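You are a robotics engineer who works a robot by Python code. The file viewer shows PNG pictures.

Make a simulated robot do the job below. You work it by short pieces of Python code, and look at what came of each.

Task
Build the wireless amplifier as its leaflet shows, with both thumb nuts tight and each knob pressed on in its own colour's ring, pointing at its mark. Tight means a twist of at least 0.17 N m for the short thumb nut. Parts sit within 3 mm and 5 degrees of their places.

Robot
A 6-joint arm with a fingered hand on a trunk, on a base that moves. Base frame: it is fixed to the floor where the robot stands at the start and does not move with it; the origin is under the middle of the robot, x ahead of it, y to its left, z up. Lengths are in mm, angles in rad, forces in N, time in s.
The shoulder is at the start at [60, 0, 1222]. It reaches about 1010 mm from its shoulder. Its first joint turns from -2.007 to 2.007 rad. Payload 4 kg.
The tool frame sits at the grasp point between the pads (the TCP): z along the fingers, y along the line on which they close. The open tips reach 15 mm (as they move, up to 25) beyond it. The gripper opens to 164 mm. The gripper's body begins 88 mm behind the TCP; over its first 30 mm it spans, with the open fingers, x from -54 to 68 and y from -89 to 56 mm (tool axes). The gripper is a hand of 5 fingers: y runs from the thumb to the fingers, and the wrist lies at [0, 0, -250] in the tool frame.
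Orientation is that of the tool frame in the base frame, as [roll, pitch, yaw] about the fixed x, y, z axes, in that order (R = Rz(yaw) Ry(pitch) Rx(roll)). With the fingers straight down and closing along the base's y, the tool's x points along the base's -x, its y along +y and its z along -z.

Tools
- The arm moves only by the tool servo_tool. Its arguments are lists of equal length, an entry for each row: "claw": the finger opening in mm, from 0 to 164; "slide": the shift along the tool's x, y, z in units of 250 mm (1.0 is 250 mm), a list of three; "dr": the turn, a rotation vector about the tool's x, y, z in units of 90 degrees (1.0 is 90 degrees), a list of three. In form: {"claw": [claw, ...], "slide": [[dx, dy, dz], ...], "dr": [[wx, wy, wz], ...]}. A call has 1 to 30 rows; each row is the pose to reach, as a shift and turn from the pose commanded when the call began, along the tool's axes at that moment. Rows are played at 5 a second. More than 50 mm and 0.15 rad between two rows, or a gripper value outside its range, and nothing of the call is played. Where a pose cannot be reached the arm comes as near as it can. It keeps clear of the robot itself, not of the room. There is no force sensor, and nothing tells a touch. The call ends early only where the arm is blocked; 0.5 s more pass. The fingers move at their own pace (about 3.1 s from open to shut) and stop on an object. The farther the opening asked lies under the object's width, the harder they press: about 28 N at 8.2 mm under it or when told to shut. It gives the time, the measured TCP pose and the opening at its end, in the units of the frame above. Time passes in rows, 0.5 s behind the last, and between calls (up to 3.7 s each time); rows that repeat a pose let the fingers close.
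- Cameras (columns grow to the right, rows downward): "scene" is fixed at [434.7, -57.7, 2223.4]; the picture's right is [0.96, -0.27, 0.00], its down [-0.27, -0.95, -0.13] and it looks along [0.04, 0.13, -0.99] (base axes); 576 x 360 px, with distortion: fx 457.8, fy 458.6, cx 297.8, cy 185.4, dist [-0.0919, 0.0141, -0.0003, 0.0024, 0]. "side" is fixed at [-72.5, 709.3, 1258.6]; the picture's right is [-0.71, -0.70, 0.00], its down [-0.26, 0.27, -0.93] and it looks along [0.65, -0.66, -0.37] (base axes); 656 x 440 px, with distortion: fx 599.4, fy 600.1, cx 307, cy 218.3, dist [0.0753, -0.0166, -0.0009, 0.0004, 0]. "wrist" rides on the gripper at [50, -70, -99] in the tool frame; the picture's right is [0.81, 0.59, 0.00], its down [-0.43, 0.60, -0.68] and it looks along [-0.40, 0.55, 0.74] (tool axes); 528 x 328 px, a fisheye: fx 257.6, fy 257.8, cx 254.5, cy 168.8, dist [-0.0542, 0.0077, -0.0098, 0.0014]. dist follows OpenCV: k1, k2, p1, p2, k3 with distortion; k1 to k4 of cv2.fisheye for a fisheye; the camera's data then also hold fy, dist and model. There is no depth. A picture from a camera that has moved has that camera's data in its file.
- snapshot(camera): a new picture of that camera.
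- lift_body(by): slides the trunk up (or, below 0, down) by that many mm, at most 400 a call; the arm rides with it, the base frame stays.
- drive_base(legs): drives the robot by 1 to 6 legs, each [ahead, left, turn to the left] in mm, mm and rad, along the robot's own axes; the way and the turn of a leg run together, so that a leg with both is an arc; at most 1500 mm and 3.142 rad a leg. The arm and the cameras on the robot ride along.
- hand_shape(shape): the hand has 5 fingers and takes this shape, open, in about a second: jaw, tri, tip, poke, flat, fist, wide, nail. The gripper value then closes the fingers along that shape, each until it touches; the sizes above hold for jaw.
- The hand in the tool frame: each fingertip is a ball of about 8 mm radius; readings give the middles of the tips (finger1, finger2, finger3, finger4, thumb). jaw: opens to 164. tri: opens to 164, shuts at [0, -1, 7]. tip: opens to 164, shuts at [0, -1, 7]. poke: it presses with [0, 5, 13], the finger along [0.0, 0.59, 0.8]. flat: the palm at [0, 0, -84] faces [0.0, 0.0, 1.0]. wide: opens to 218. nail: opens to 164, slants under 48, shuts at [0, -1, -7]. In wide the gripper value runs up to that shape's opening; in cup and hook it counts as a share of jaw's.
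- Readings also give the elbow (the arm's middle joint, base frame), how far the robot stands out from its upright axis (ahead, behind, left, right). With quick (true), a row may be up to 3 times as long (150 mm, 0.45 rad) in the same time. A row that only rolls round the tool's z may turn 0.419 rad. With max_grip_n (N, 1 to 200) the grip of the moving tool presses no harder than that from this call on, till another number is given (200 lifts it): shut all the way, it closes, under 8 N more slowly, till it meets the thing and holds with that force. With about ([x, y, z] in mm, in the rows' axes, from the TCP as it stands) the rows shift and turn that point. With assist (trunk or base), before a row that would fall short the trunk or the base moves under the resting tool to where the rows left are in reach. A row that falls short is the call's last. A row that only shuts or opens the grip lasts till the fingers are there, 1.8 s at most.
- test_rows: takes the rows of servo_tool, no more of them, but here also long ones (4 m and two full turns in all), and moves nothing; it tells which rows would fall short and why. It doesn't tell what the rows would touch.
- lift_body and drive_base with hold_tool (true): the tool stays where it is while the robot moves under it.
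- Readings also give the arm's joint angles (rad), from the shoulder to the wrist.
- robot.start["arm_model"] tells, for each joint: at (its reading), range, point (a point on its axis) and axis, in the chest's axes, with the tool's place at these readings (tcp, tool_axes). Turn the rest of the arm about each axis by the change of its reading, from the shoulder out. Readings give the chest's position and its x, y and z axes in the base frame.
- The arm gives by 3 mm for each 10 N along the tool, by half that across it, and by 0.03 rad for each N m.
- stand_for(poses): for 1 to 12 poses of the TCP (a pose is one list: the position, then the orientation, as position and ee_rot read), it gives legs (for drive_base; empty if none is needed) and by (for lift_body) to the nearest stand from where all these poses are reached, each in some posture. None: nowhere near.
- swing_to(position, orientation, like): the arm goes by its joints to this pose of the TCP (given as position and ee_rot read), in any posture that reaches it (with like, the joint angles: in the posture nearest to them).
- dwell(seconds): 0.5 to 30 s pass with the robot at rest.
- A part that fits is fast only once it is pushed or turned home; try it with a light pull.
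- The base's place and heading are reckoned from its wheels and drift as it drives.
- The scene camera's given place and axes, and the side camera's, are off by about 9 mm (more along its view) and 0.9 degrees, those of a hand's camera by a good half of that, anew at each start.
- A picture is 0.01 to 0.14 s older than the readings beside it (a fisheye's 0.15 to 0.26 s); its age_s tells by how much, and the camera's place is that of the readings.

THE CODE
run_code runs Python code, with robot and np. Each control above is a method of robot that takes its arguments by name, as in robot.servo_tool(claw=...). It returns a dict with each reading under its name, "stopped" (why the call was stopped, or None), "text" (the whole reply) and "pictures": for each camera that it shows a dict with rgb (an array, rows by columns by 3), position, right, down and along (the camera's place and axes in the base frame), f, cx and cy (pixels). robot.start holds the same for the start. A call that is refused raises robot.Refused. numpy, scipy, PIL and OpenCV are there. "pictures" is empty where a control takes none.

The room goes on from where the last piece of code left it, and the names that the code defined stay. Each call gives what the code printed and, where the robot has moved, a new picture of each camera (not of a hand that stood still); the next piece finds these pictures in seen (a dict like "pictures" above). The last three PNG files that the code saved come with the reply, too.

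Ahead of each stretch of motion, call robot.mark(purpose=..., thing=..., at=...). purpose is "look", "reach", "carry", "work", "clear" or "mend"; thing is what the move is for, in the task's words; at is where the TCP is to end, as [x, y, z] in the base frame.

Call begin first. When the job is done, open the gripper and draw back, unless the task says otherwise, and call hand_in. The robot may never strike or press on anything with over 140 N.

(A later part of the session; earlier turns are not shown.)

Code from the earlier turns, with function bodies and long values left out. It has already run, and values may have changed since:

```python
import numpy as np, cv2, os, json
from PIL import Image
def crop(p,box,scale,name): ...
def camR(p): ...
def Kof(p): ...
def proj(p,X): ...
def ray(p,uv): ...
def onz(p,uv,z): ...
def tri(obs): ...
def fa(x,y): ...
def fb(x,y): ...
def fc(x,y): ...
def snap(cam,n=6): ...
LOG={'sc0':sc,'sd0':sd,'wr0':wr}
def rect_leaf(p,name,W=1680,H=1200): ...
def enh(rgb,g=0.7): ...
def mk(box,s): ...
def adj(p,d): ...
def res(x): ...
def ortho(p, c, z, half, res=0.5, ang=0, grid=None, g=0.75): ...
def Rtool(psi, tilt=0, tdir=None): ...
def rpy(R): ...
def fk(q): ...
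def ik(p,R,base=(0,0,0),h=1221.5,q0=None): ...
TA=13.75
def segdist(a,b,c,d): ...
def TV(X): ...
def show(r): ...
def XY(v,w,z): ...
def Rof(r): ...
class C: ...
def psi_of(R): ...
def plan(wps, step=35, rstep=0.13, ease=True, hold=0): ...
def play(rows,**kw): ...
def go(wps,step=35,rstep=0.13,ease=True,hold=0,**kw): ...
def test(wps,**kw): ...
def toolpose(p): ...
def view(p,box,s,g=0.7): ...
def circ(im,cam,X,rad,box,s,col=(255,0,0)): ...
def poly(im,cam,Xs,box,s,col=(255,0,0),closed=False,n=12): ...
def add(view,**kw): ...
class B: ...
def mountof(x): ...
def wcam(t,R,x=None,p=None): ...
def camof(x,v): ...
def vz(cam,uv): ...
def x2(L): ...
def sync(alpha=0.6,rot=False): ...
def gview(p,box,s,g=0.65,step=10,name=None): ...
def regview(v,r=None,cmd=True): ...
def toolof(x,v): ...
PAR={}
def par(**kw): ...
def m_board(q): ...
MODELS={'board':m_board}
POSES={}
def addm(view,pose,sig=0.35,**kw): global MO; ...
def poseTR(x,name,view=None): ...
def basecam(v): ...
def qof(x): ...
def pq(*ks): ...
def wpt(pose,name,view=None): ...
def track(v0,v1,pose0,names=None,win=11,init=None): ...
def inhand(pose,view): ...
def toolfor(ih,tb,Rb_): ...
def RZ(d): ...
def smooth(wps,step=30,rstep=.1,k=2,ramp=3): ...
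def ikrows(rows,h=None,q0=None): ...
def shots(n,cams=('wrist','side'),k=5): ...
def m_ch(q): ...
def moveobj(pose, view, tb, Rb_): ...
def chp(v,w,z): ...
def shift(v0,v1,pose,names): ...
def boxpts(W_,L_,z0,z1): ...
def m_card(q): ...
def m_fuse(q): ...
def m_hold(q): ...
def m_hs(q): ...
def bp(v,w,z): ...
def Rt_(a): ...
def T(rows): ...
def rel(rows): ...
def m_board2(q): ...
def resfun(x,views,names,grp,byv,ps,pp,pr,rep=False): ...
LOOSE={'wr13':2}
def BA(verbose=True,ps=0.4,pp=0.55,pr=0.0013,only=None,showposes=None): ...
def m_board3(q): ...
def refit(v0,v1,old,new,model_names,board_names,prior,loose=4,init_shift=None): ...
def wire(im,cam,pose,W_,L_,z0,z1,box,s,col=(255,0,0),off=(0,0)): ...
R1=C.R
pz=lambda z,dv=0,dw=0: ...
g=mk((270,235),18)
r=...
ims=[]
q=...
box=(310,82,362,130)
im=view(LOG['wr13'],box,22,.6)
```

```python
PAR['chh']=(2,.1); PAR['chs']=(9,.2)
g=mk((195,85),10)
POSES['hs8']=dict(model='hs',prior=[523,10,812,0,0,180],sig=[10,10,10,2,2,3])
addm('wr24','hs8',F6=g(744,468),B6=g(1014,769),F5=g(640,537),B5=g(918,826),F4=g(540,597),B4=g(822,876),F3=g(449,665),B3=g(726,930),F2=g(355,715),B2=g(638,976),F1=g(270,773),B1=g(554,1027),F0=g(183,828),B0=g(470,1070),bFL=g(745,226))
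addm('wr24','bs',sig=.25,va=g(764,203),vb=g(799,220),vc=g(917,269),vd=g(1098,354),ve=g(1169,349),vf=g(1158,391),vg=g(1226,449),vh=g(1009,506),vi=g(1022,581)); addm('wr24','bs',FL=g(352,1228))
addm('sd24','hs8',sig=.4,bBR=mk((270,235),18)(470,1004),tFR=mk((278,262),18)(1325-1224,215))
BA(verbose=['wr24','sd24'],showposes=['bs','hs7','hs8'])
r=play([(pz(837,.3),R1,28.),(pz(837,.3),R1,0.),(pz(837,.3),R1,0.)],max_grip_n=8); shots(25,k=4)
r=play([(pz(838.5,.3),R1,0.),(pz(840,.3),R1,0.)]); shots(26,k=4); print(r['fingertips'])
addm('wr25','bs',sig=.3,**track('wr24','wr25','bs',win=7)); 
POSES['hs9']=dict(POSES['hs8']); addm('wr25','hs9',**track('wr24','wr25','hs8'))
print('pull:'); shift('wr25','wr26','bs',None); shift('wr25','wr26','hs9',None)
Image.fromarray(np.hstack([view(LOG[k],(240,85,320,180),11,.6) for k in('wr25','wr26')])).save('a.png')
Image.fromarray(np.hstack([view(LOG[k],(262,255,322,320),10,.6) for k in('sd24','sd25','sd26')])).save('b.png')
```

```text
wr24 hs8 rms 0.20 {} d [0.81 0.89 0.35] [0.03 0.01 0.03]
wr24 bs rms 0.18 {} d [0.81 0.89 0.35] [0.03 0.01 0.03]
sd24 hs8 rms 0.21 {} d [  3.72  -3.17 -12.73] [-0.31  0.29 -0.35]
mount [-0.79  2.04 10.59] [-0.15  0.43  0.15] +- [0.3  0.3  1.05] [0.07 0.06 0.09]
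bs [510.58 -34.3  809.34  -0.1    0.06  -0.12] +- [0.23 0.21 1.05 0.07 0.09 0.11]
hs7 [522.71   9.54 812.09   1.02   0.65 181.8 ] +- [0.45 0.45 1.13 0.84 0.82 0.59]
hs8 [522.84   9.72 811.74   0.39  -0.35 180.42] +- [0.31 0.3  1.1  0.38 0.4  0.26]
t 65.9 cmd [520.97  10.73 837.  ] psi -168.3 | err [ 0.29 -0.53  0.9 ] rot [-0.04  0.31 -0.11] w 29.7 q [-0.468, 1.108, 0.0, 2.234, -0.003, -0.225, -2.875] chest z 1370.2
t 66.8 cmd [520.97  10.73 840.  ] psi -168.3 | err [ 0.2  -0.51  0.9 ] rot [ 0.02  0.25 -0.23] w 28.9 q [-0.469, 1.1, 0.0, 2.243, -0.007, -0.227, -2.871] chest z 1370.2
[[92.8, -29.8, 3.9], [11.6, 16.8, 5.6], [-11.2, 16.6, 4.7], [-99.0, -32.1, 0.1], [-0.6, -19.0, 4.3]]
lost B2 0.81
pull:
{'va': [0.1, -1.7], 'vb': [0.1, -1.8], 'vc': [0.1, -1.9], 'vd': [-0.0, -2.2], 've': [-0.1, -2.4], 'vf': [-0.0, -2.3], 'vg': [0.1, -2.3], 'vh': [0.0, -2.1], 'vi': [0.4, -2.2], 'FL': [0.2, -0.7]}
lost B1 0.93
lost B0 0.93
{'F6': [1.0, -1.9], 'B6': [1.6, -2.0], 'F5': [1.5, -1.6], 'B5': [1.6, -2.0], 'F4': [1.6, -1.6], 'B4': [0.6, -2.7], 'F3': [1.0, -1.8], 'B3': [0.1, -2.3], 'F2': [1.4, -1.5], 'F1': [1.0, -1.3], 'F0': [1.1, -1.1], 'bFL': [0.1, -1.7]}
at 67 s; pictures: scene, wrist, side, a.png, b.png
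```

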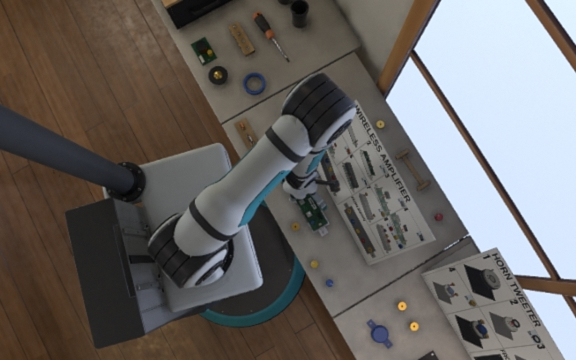

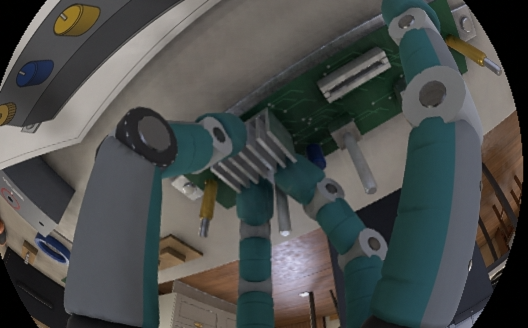

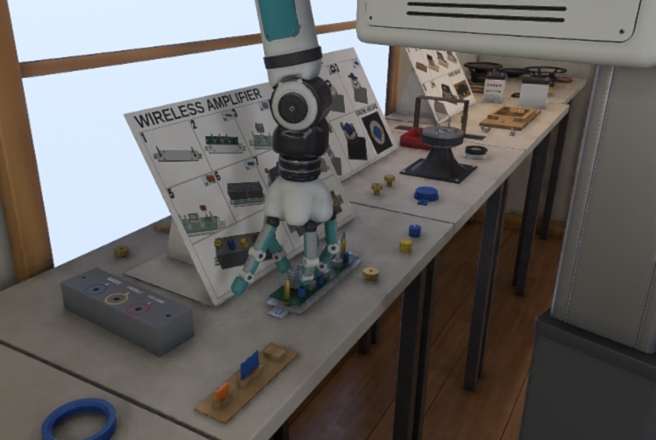

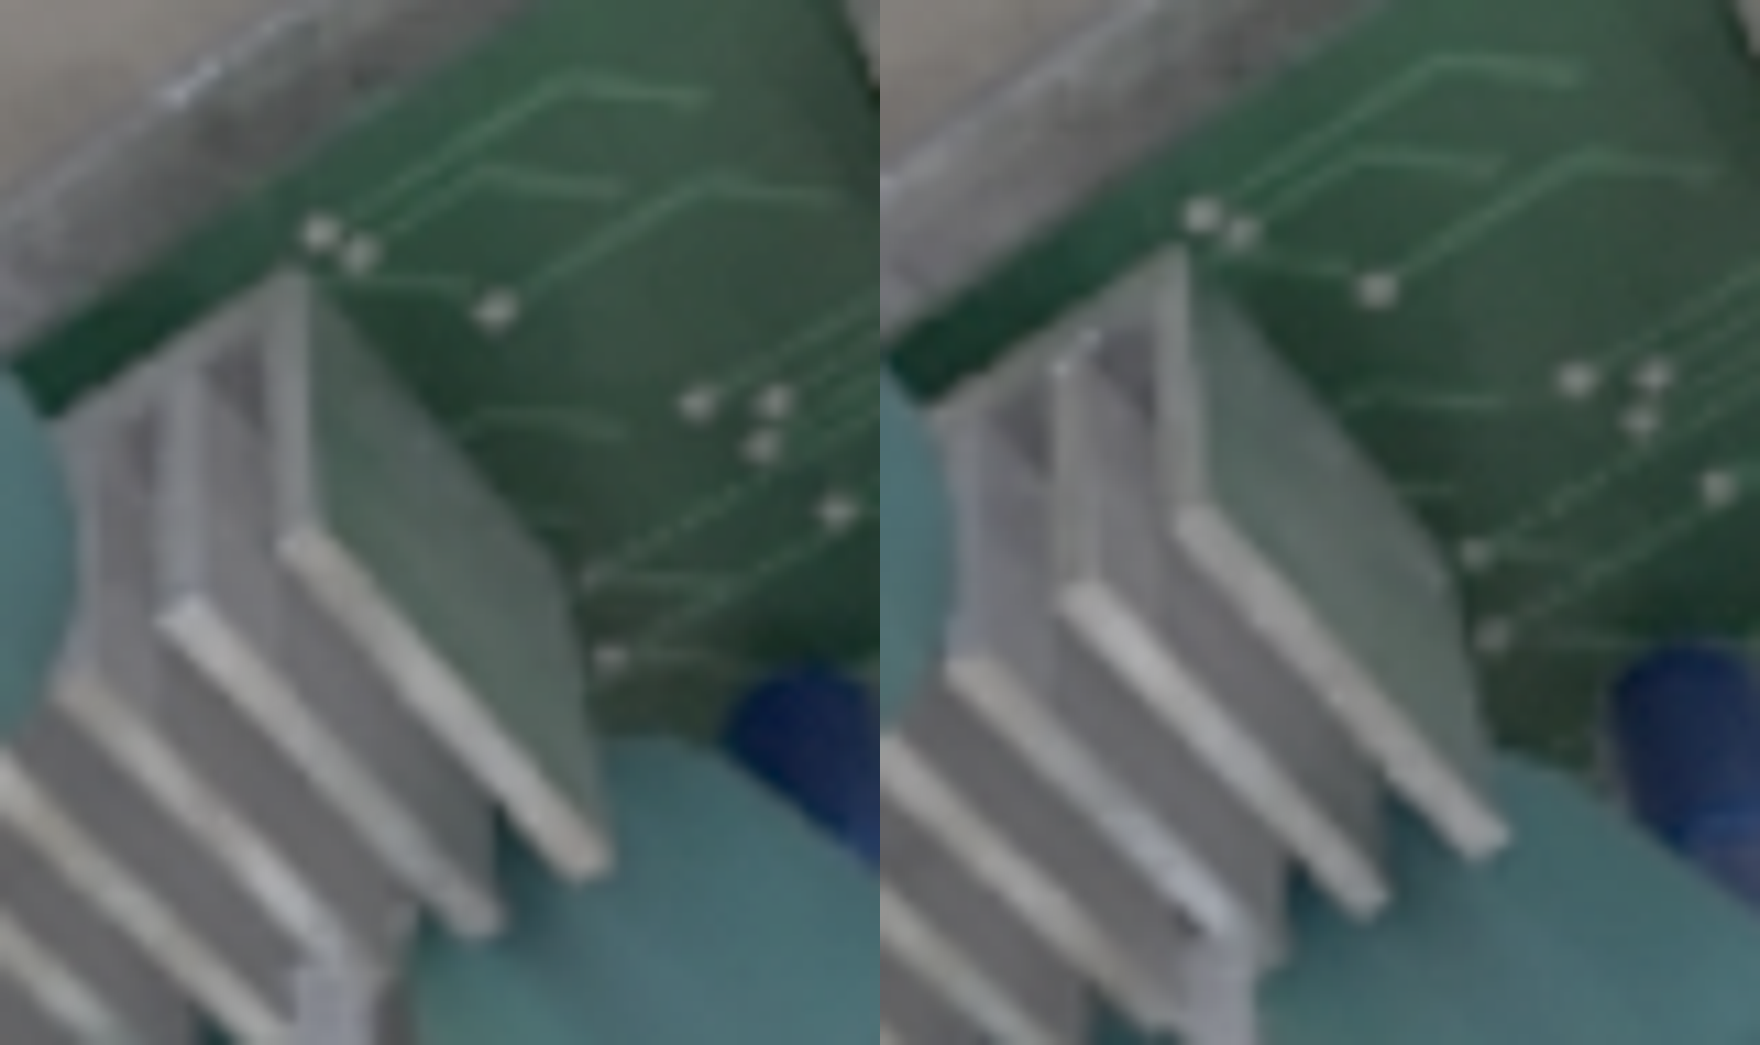

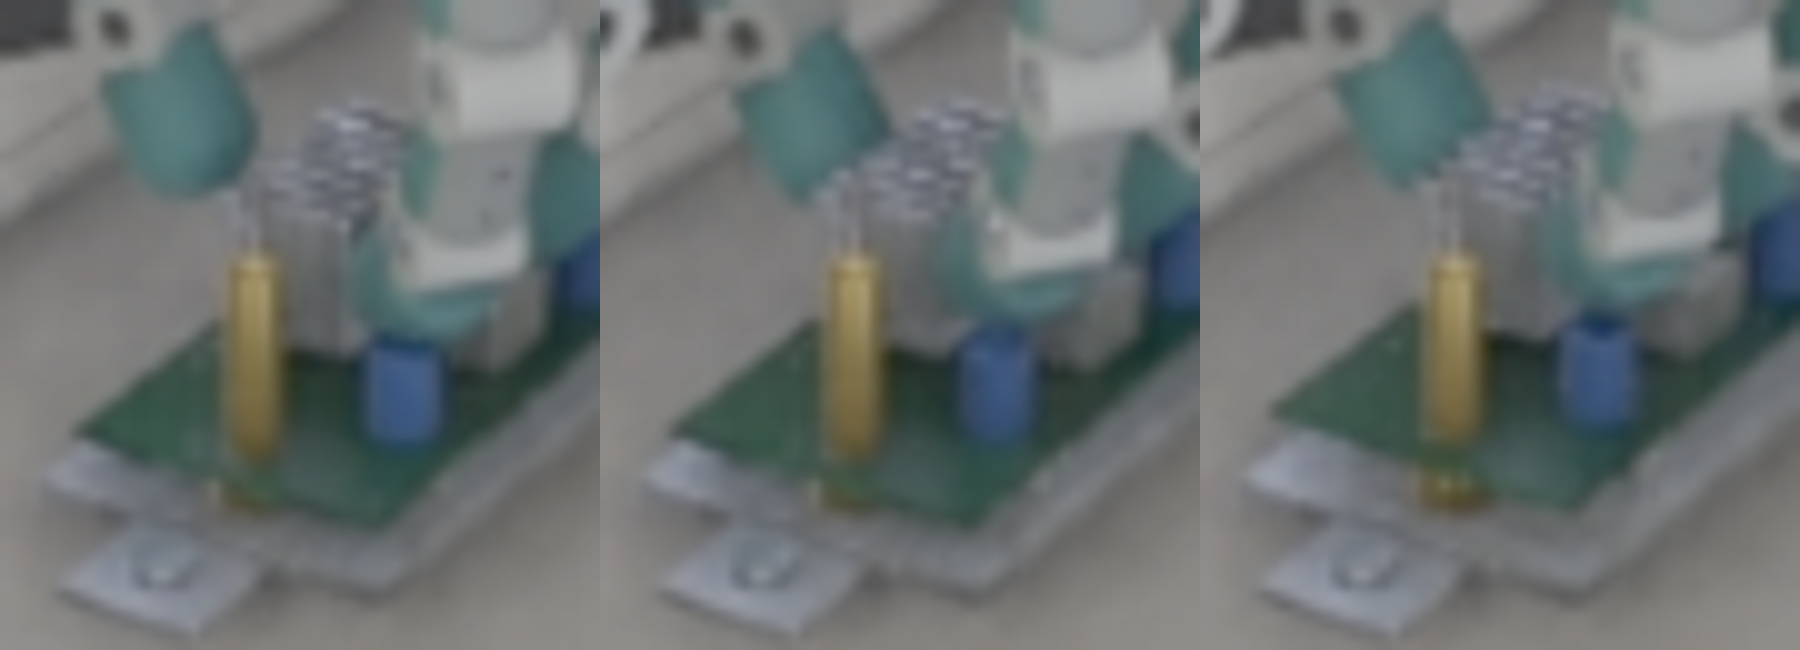

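```python
robot.mark(purpose='clear',thing='heat sink',at=list(pz(882,0)))
r=play([(pz(837.5,.3),R1,0.),(pz(836,.3),R1,0.),(pz(837,.3),R1,35.),(pz(837,.3),R1,35.)])
Rc=Rtool(TA+180-1.0); tg=XY(458.3,222.3,872)
robot.mark(purpose='reach',thing='radio card',at=list(tg))
rows=smooth([(pz(865,.3),R1,35.),(XY(517,18,889),R1,32.),(XY(475,150,890),Rc,26.),(XY(458.3,216,886),Rc,24.),(tg,Rc,24.)],step=34,k=1,ramp=2)
print(T(rows)); r=play(rows); shots(27)
gview(LOG['wr27'],(190,20,400,190),7,.8,name='a.png'); gview(LOG['sd27'],(190,235,370,430),7,.7,name='b.png');
```

```text
t 68.9 cmd [520.97  10.73 837.  ] psi -168.3 | err [ 1.43 -0.09  1.5 ] rot [ 0.02  0.25 -0.23] w 34.7 q [-0.468, 1.107, 0.0, 2.236, -0.007, -0.227, -2.871] chest z 1370.2
every row is in reach
t 71.6 cmd [458.3 222.3 872. ] psi -167.3 | err [ 0.95 -0.19  0.  ] rot [-0.11  0.04 -0.5 ] w 24.9 q [-1.127, 0.998, 0.0, 2.14, 0.045, 0.0, -2.278] chest z 1370.0
at 72 s; pictures: scene, wrist, side, a.png, b.png
```

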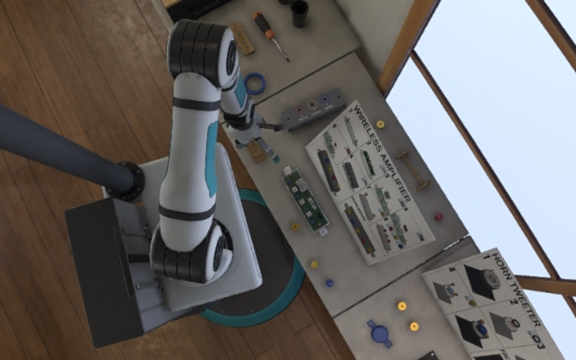

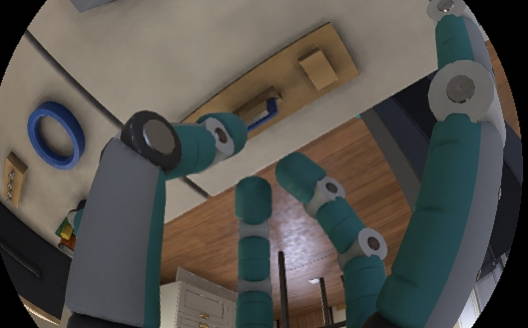

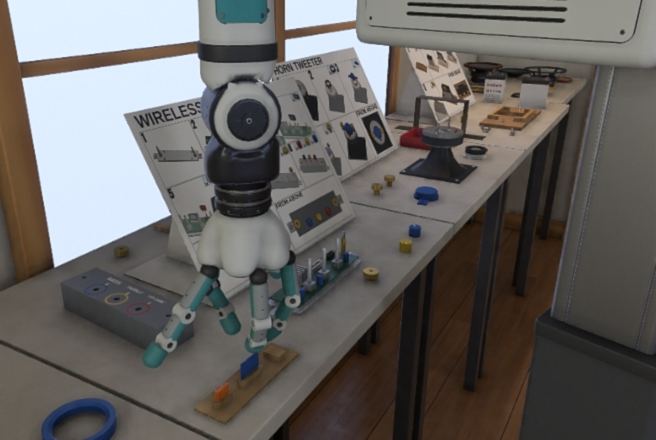

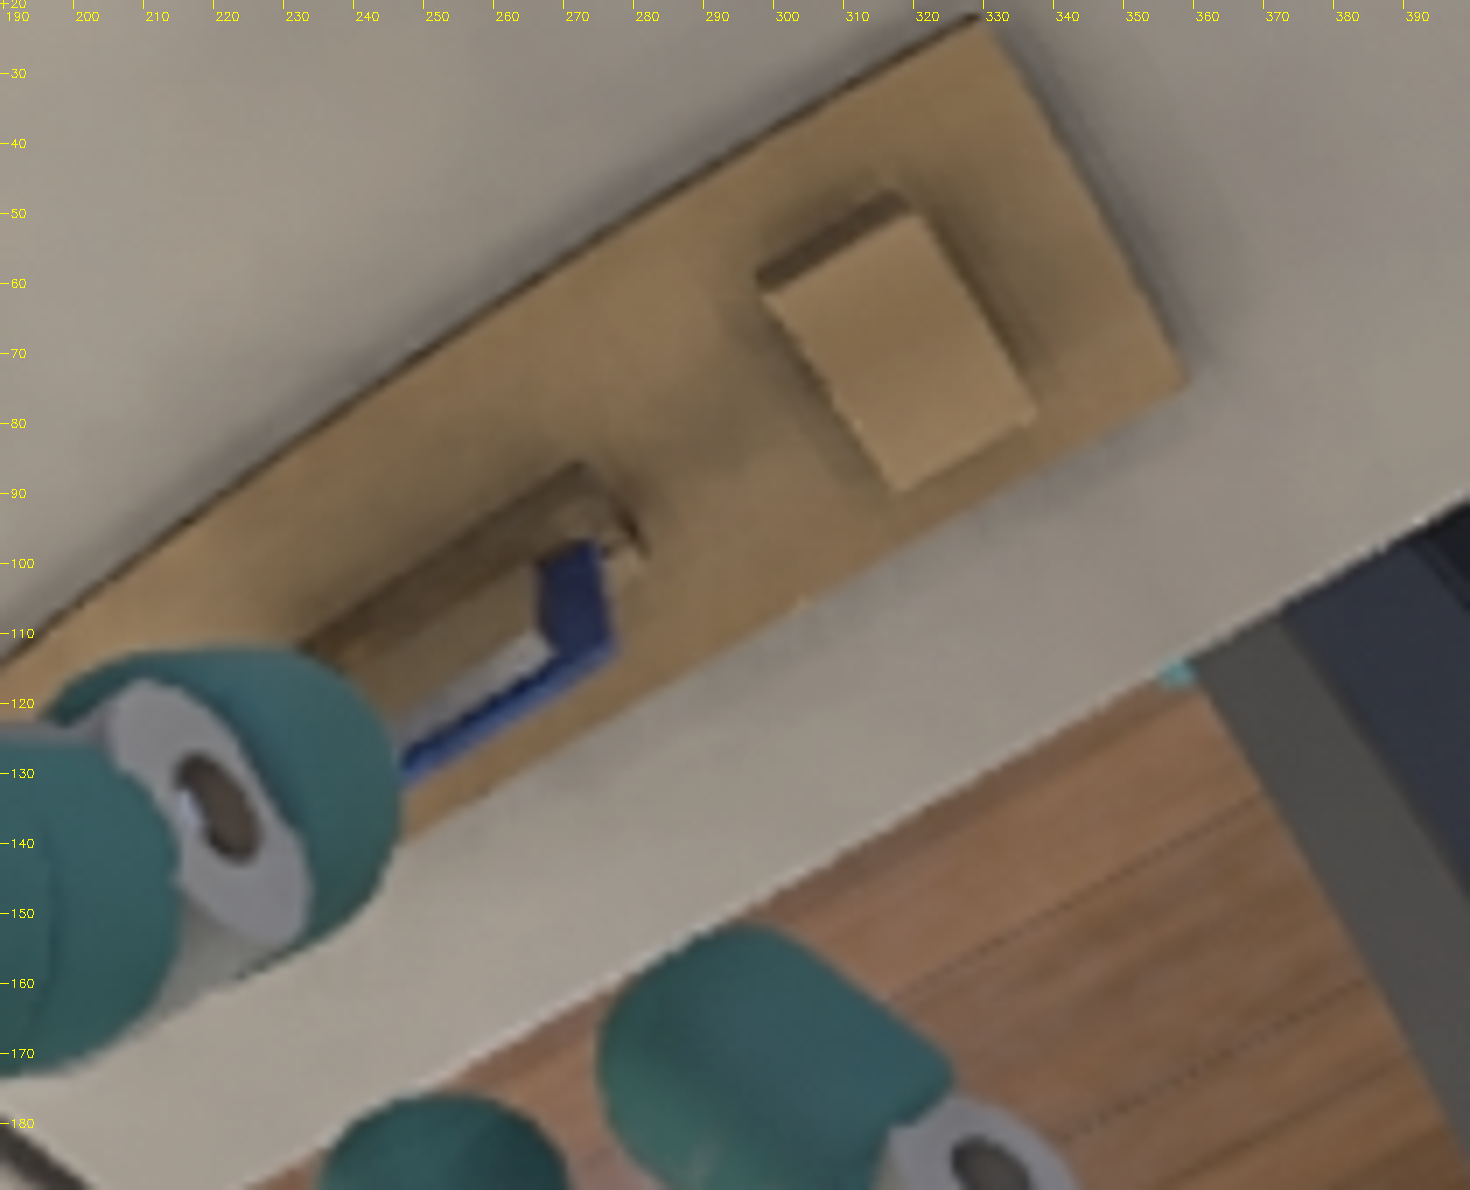

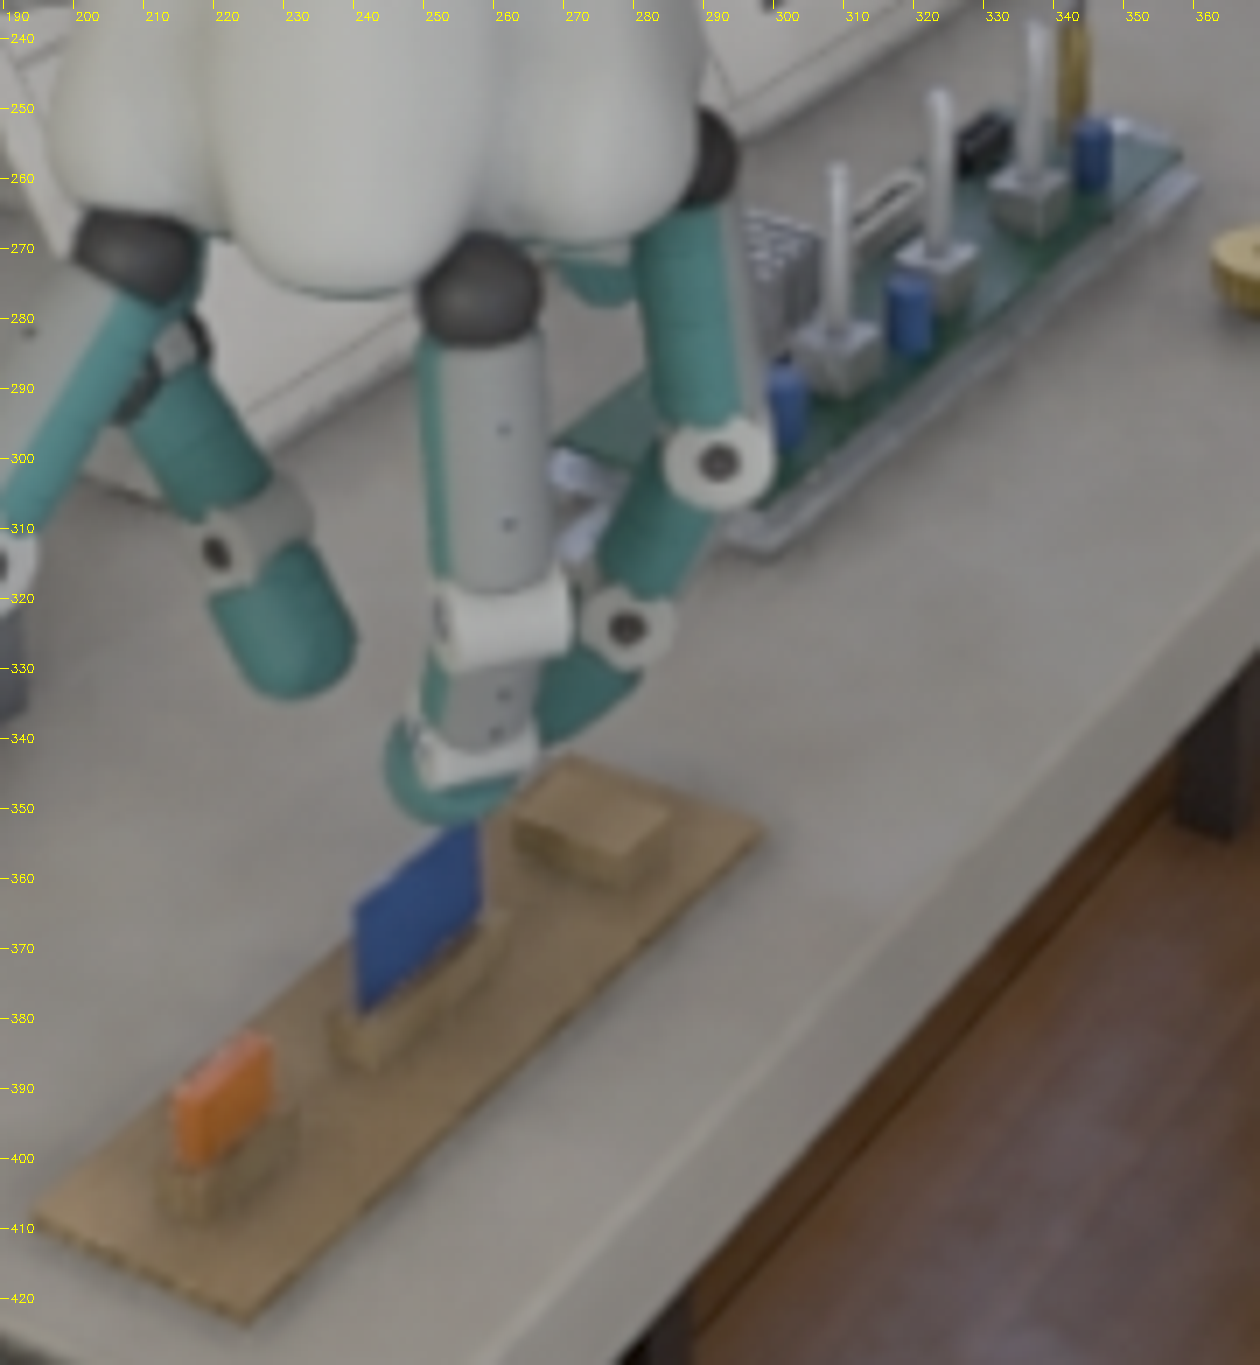

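```python
gview(LOG['wr27'],(235,80,295,140),20,.7,name='a.png'); gview(LOG['wr15'],(282,35,358,95),16,.7,name='b.png');
```

```text
at 72 s; pictures: a.png, b.png
```

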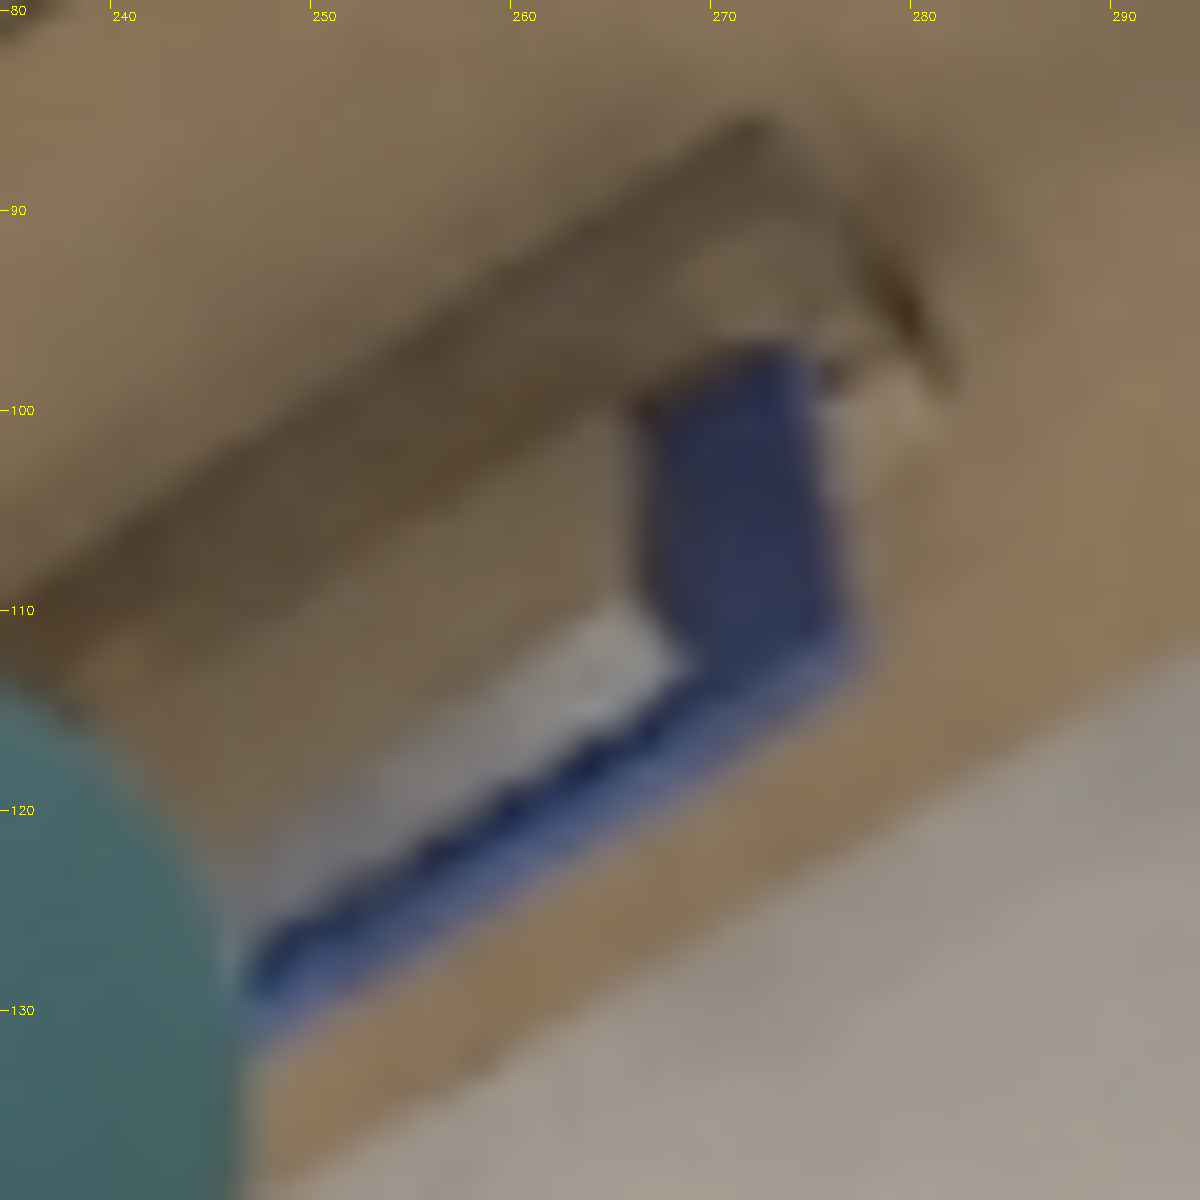

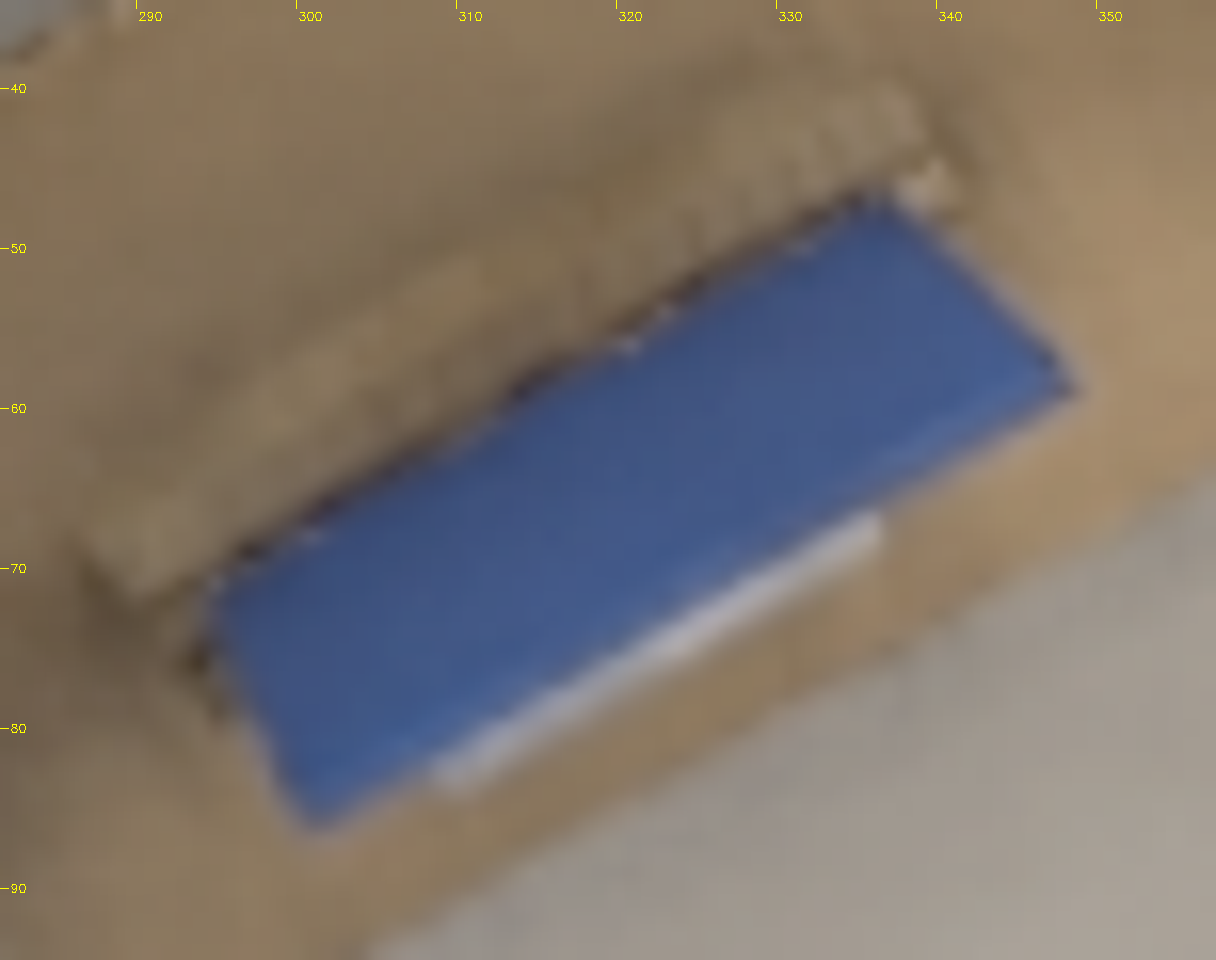

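```python
par(st=(3,1),sl=(10,2),s0=(3,2),s1=(16,3),sc_=(0,1.5),cdD=(27,3))
def m_card(q):
    d=boxpts(q['cdT'],q['cdL'],-q['cdH'],0)
    for n,b in(('L',1),('R',-1)):
        w=q['sc_']+b*q['sl']; d['so'+n]=(q['cdT']+q['st'],w,-q['s0']); d['si'+n]=(q['cdT'],w,-q['s0']); d['sb'+n]=(q['cdT']+q['st'],w,-q['s1'])
        d['eB'+n]=(q['cdT'],b*q['cdL'],-q['cdD']); d['eF'+n]=(-q['cdT'],b*q['cdL'],-q['cdD'])
    return d
MODELS['card']=m_card
POSES['cd0']['sig']=[30,30,30,.5,2,5]
g=mk((235,80),20); addm('wr27','cd0',tFR=g(879,672),tBR=g(846,625),soR=g(627,590),siR=g(692,665),sbR=g(622,400))
g=mk((282,35),16); addm('wr15','cd0',tBL=g(1083,392),tBR=g(316,838),soL=g(886,545),soR=g(455,797))
g=mk((190,20),7); addm('wr27','ho0',tBR=g(983,22),tFR=g(1190,383)); addm('sd27','ho0',tBR=mk((190,235),7)(572,754))
BA(verbose=['wr27','wr15','sd27'],showposes=['cd0','fu0','ho0']); pq('st','sl','s0','s1','sc_','cdT','cdL','cdH'); print(TV(toolof(B.x,'wr27')[0]))
```

```text
wr15 hs0 rms 0.30 {'bFL': [-0.5, -0.9]} d [ 0.2  -0.41  0.1 ] [-0.01  0.03  0.  ]
wr15 fu0 rms 0.53 {'tFL': [1.1, 0.5]} d [ 0.2  -0.41  0.1 ] [-0.01  0.03  0.  ]
wr15 ho0 rms 0.08 {} d [ 0.2  -0.41  0.1 ] [-0.01  0.03  0.  ]
wr27 cd0 rms 0.13 {} d [-0.19 -0.17  0.21] [-0.   -0.   -0.01]
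wr15 cd0 rms 0.11 {} d [ 0.2  -0.41  0.1 ] [-0.01  0.03  0.  ]
wr27 ho0 rms 0.17 {} d [-0.19 -0.17  0.21] [-0.   -0.   -0.01]
sd27 ho0 rms 0.24 {} d [  3.86  -2.84 -13.15] [-0.33  0.28 -0.37]
mount [-0.71  2.04 10.62] [-0.15  0.42  0.16] +- [0.27 0.28 1.04] [0.07 0.06 0.09]
cd0 [457.49 222.11 830.22  -0.27   0.83  -0.95] +- [0.35 0.34 1.13 0.42 0.98 0.42]
fu0 [457.61 274.34 822.37   0.06  -0.11  -1.11] +- [0.43 0.39 1.15 0.28 0.3  0.63]
ho0 [456.72 221.9  800.42   0.07  -0.1   -1.06] +- [0.4  0.44 1.17 0.22 0.27 0.2 ]
{'st': (3.15, 0.19), 'sl': (9.78, 0.14), 's0': (3.35, 0.33), 's1': (16.15, 0.71), 'sc_': (-2.08, 0.18), 'cdT': (0.84, 0.1), 'cdL': (17.12, 0.13), 'cdH': (20.83, 0.5)}
[[458.65 221.95 872.38]]
at 72 s; pictures: none, as the robot has not moved
```

```python
tg=XY(458.7,222.2,830.3)
robot.mark(purpose='reach',thing='radio card',at=list(tg))
rows=plan([(tg,Rc,20.)],step=13)+[(tg,Rc,0.)]*2
r=play(rows,max_grip_n=15); print(r['fingertips']); shots(28)
gview(LOG['wr28'],(200,100,320,220),10,.6,name='a.png'); gview(LOG['sd28'],(210,330,290,410),13,.7,name='b.png');
```

```text
t 74.8 cmd [458.7 222.2 830.3] psi -167.3 | err [-0.73 -0.71  1.9 ] rot [-0.11  0.09 -0.33] w 11.1 q [-1.127, 1.119, 0.0, 2.063, 0.003, -0.042, -2.236] chest z 1370.0
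[[102.2, -33.8, -1.9], [6.2, 7.2, 5.4], [-5.4, 6.8, 5.0], [-102.1, -32.9, -0.2], [0.6, -9.3, 3.9]]
at 75 s; pictures: scene, wrist, side, a.png, b.png
```

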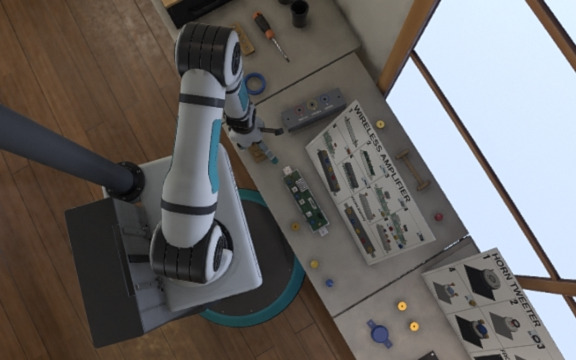

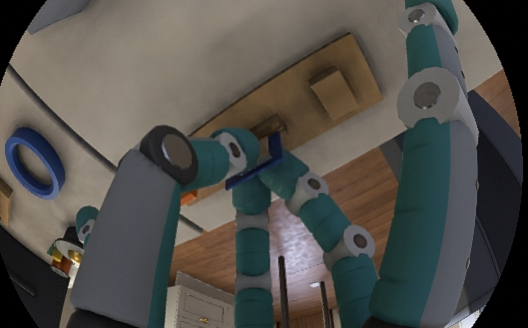

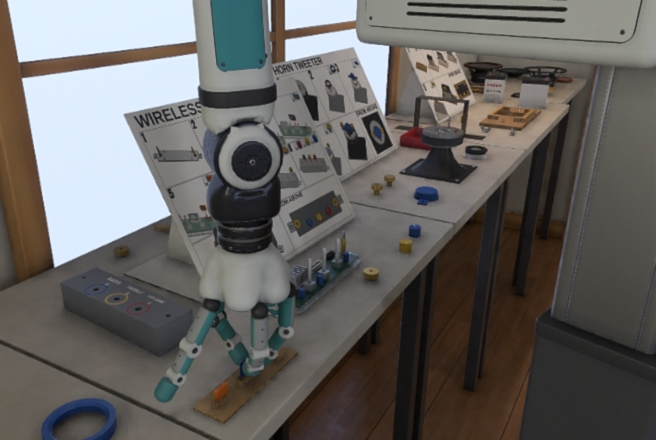

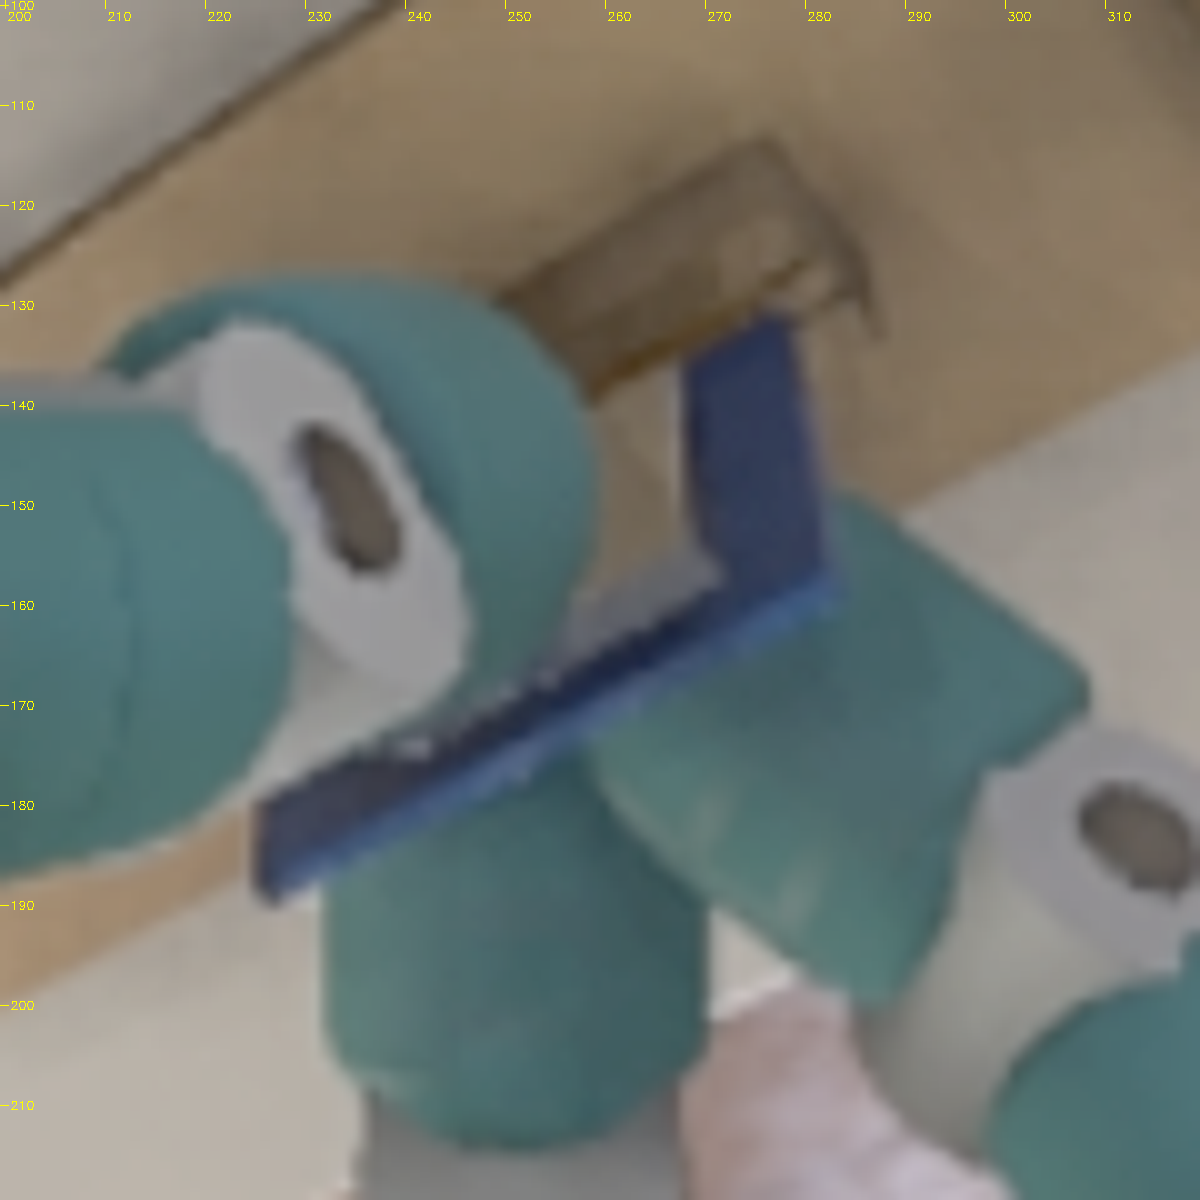

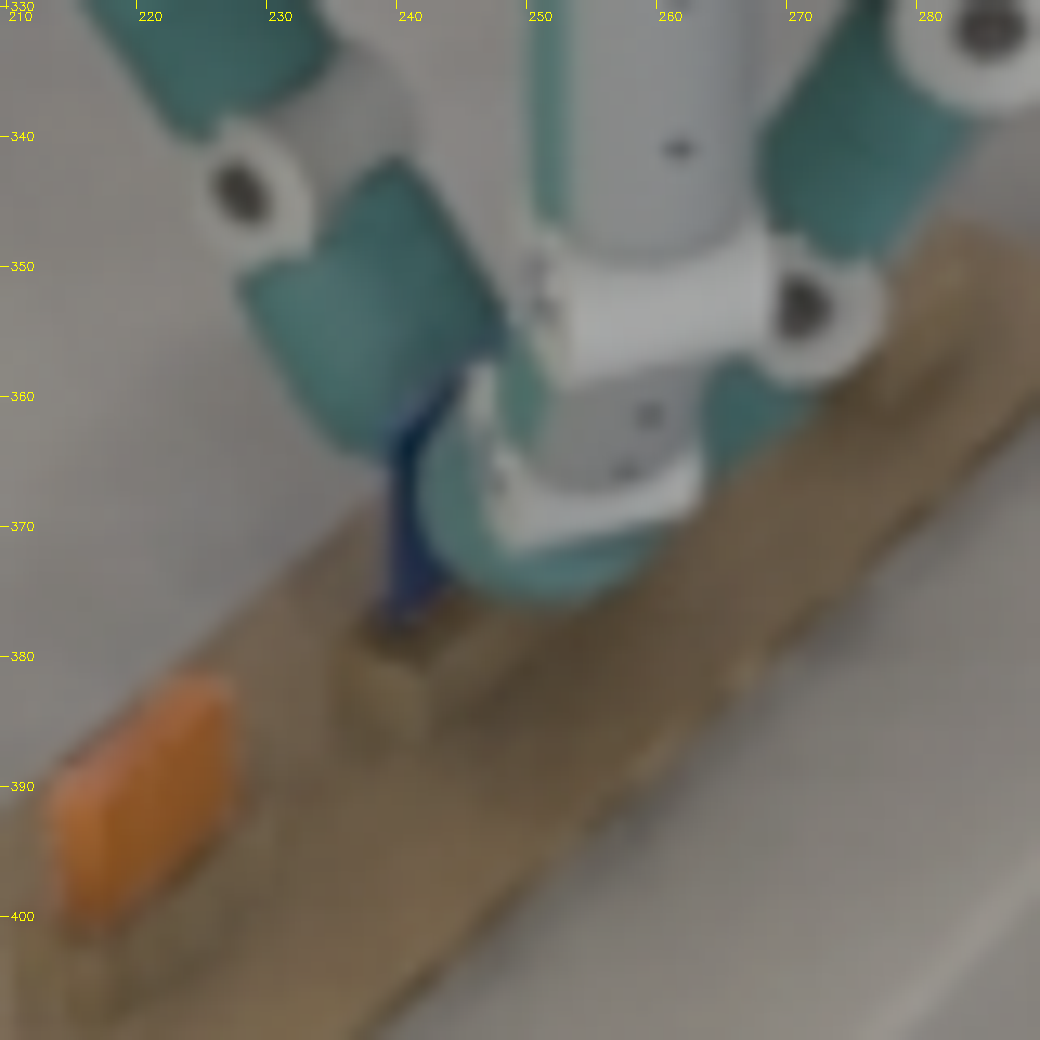

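```python
robot.mark(purpose='carry',thing='radio card',at=list(XY(458.9,222.2,862)))
r=play([(XY(458.9,222.2,z),Rc,0.) for z in(832.5,836,841,848,856,862)]); print(r['fingertips']); shots(29)
gview(LOG['wr29'],(210,100,310,200),12,.6,name='a.png'); gview(LOG['sd29'],(200,310,300,420),11,.7,name='b.png');
```

```text
t 76.4 cmd [458.9 222.2 862. ] psi -167.3 | err [ 1.25 -0.21  2.3 ] rot [-0.06 -0.03 -0.5 ] w 11.1 q [-1.124, 1.025, 0.0, 2.124, -0.005, -0.009, -2.229] chest z 1370.0
[[88.8, -29.6, 5.0], [6.2, 7.2, 5.4], [-5.4, 6.8, 5.0], [-98.0, -31.8, 1.0], [0.6, -9.3, 3.9]]
at 76 s; pictures: scene, wrist, side, a.png, b.png
```

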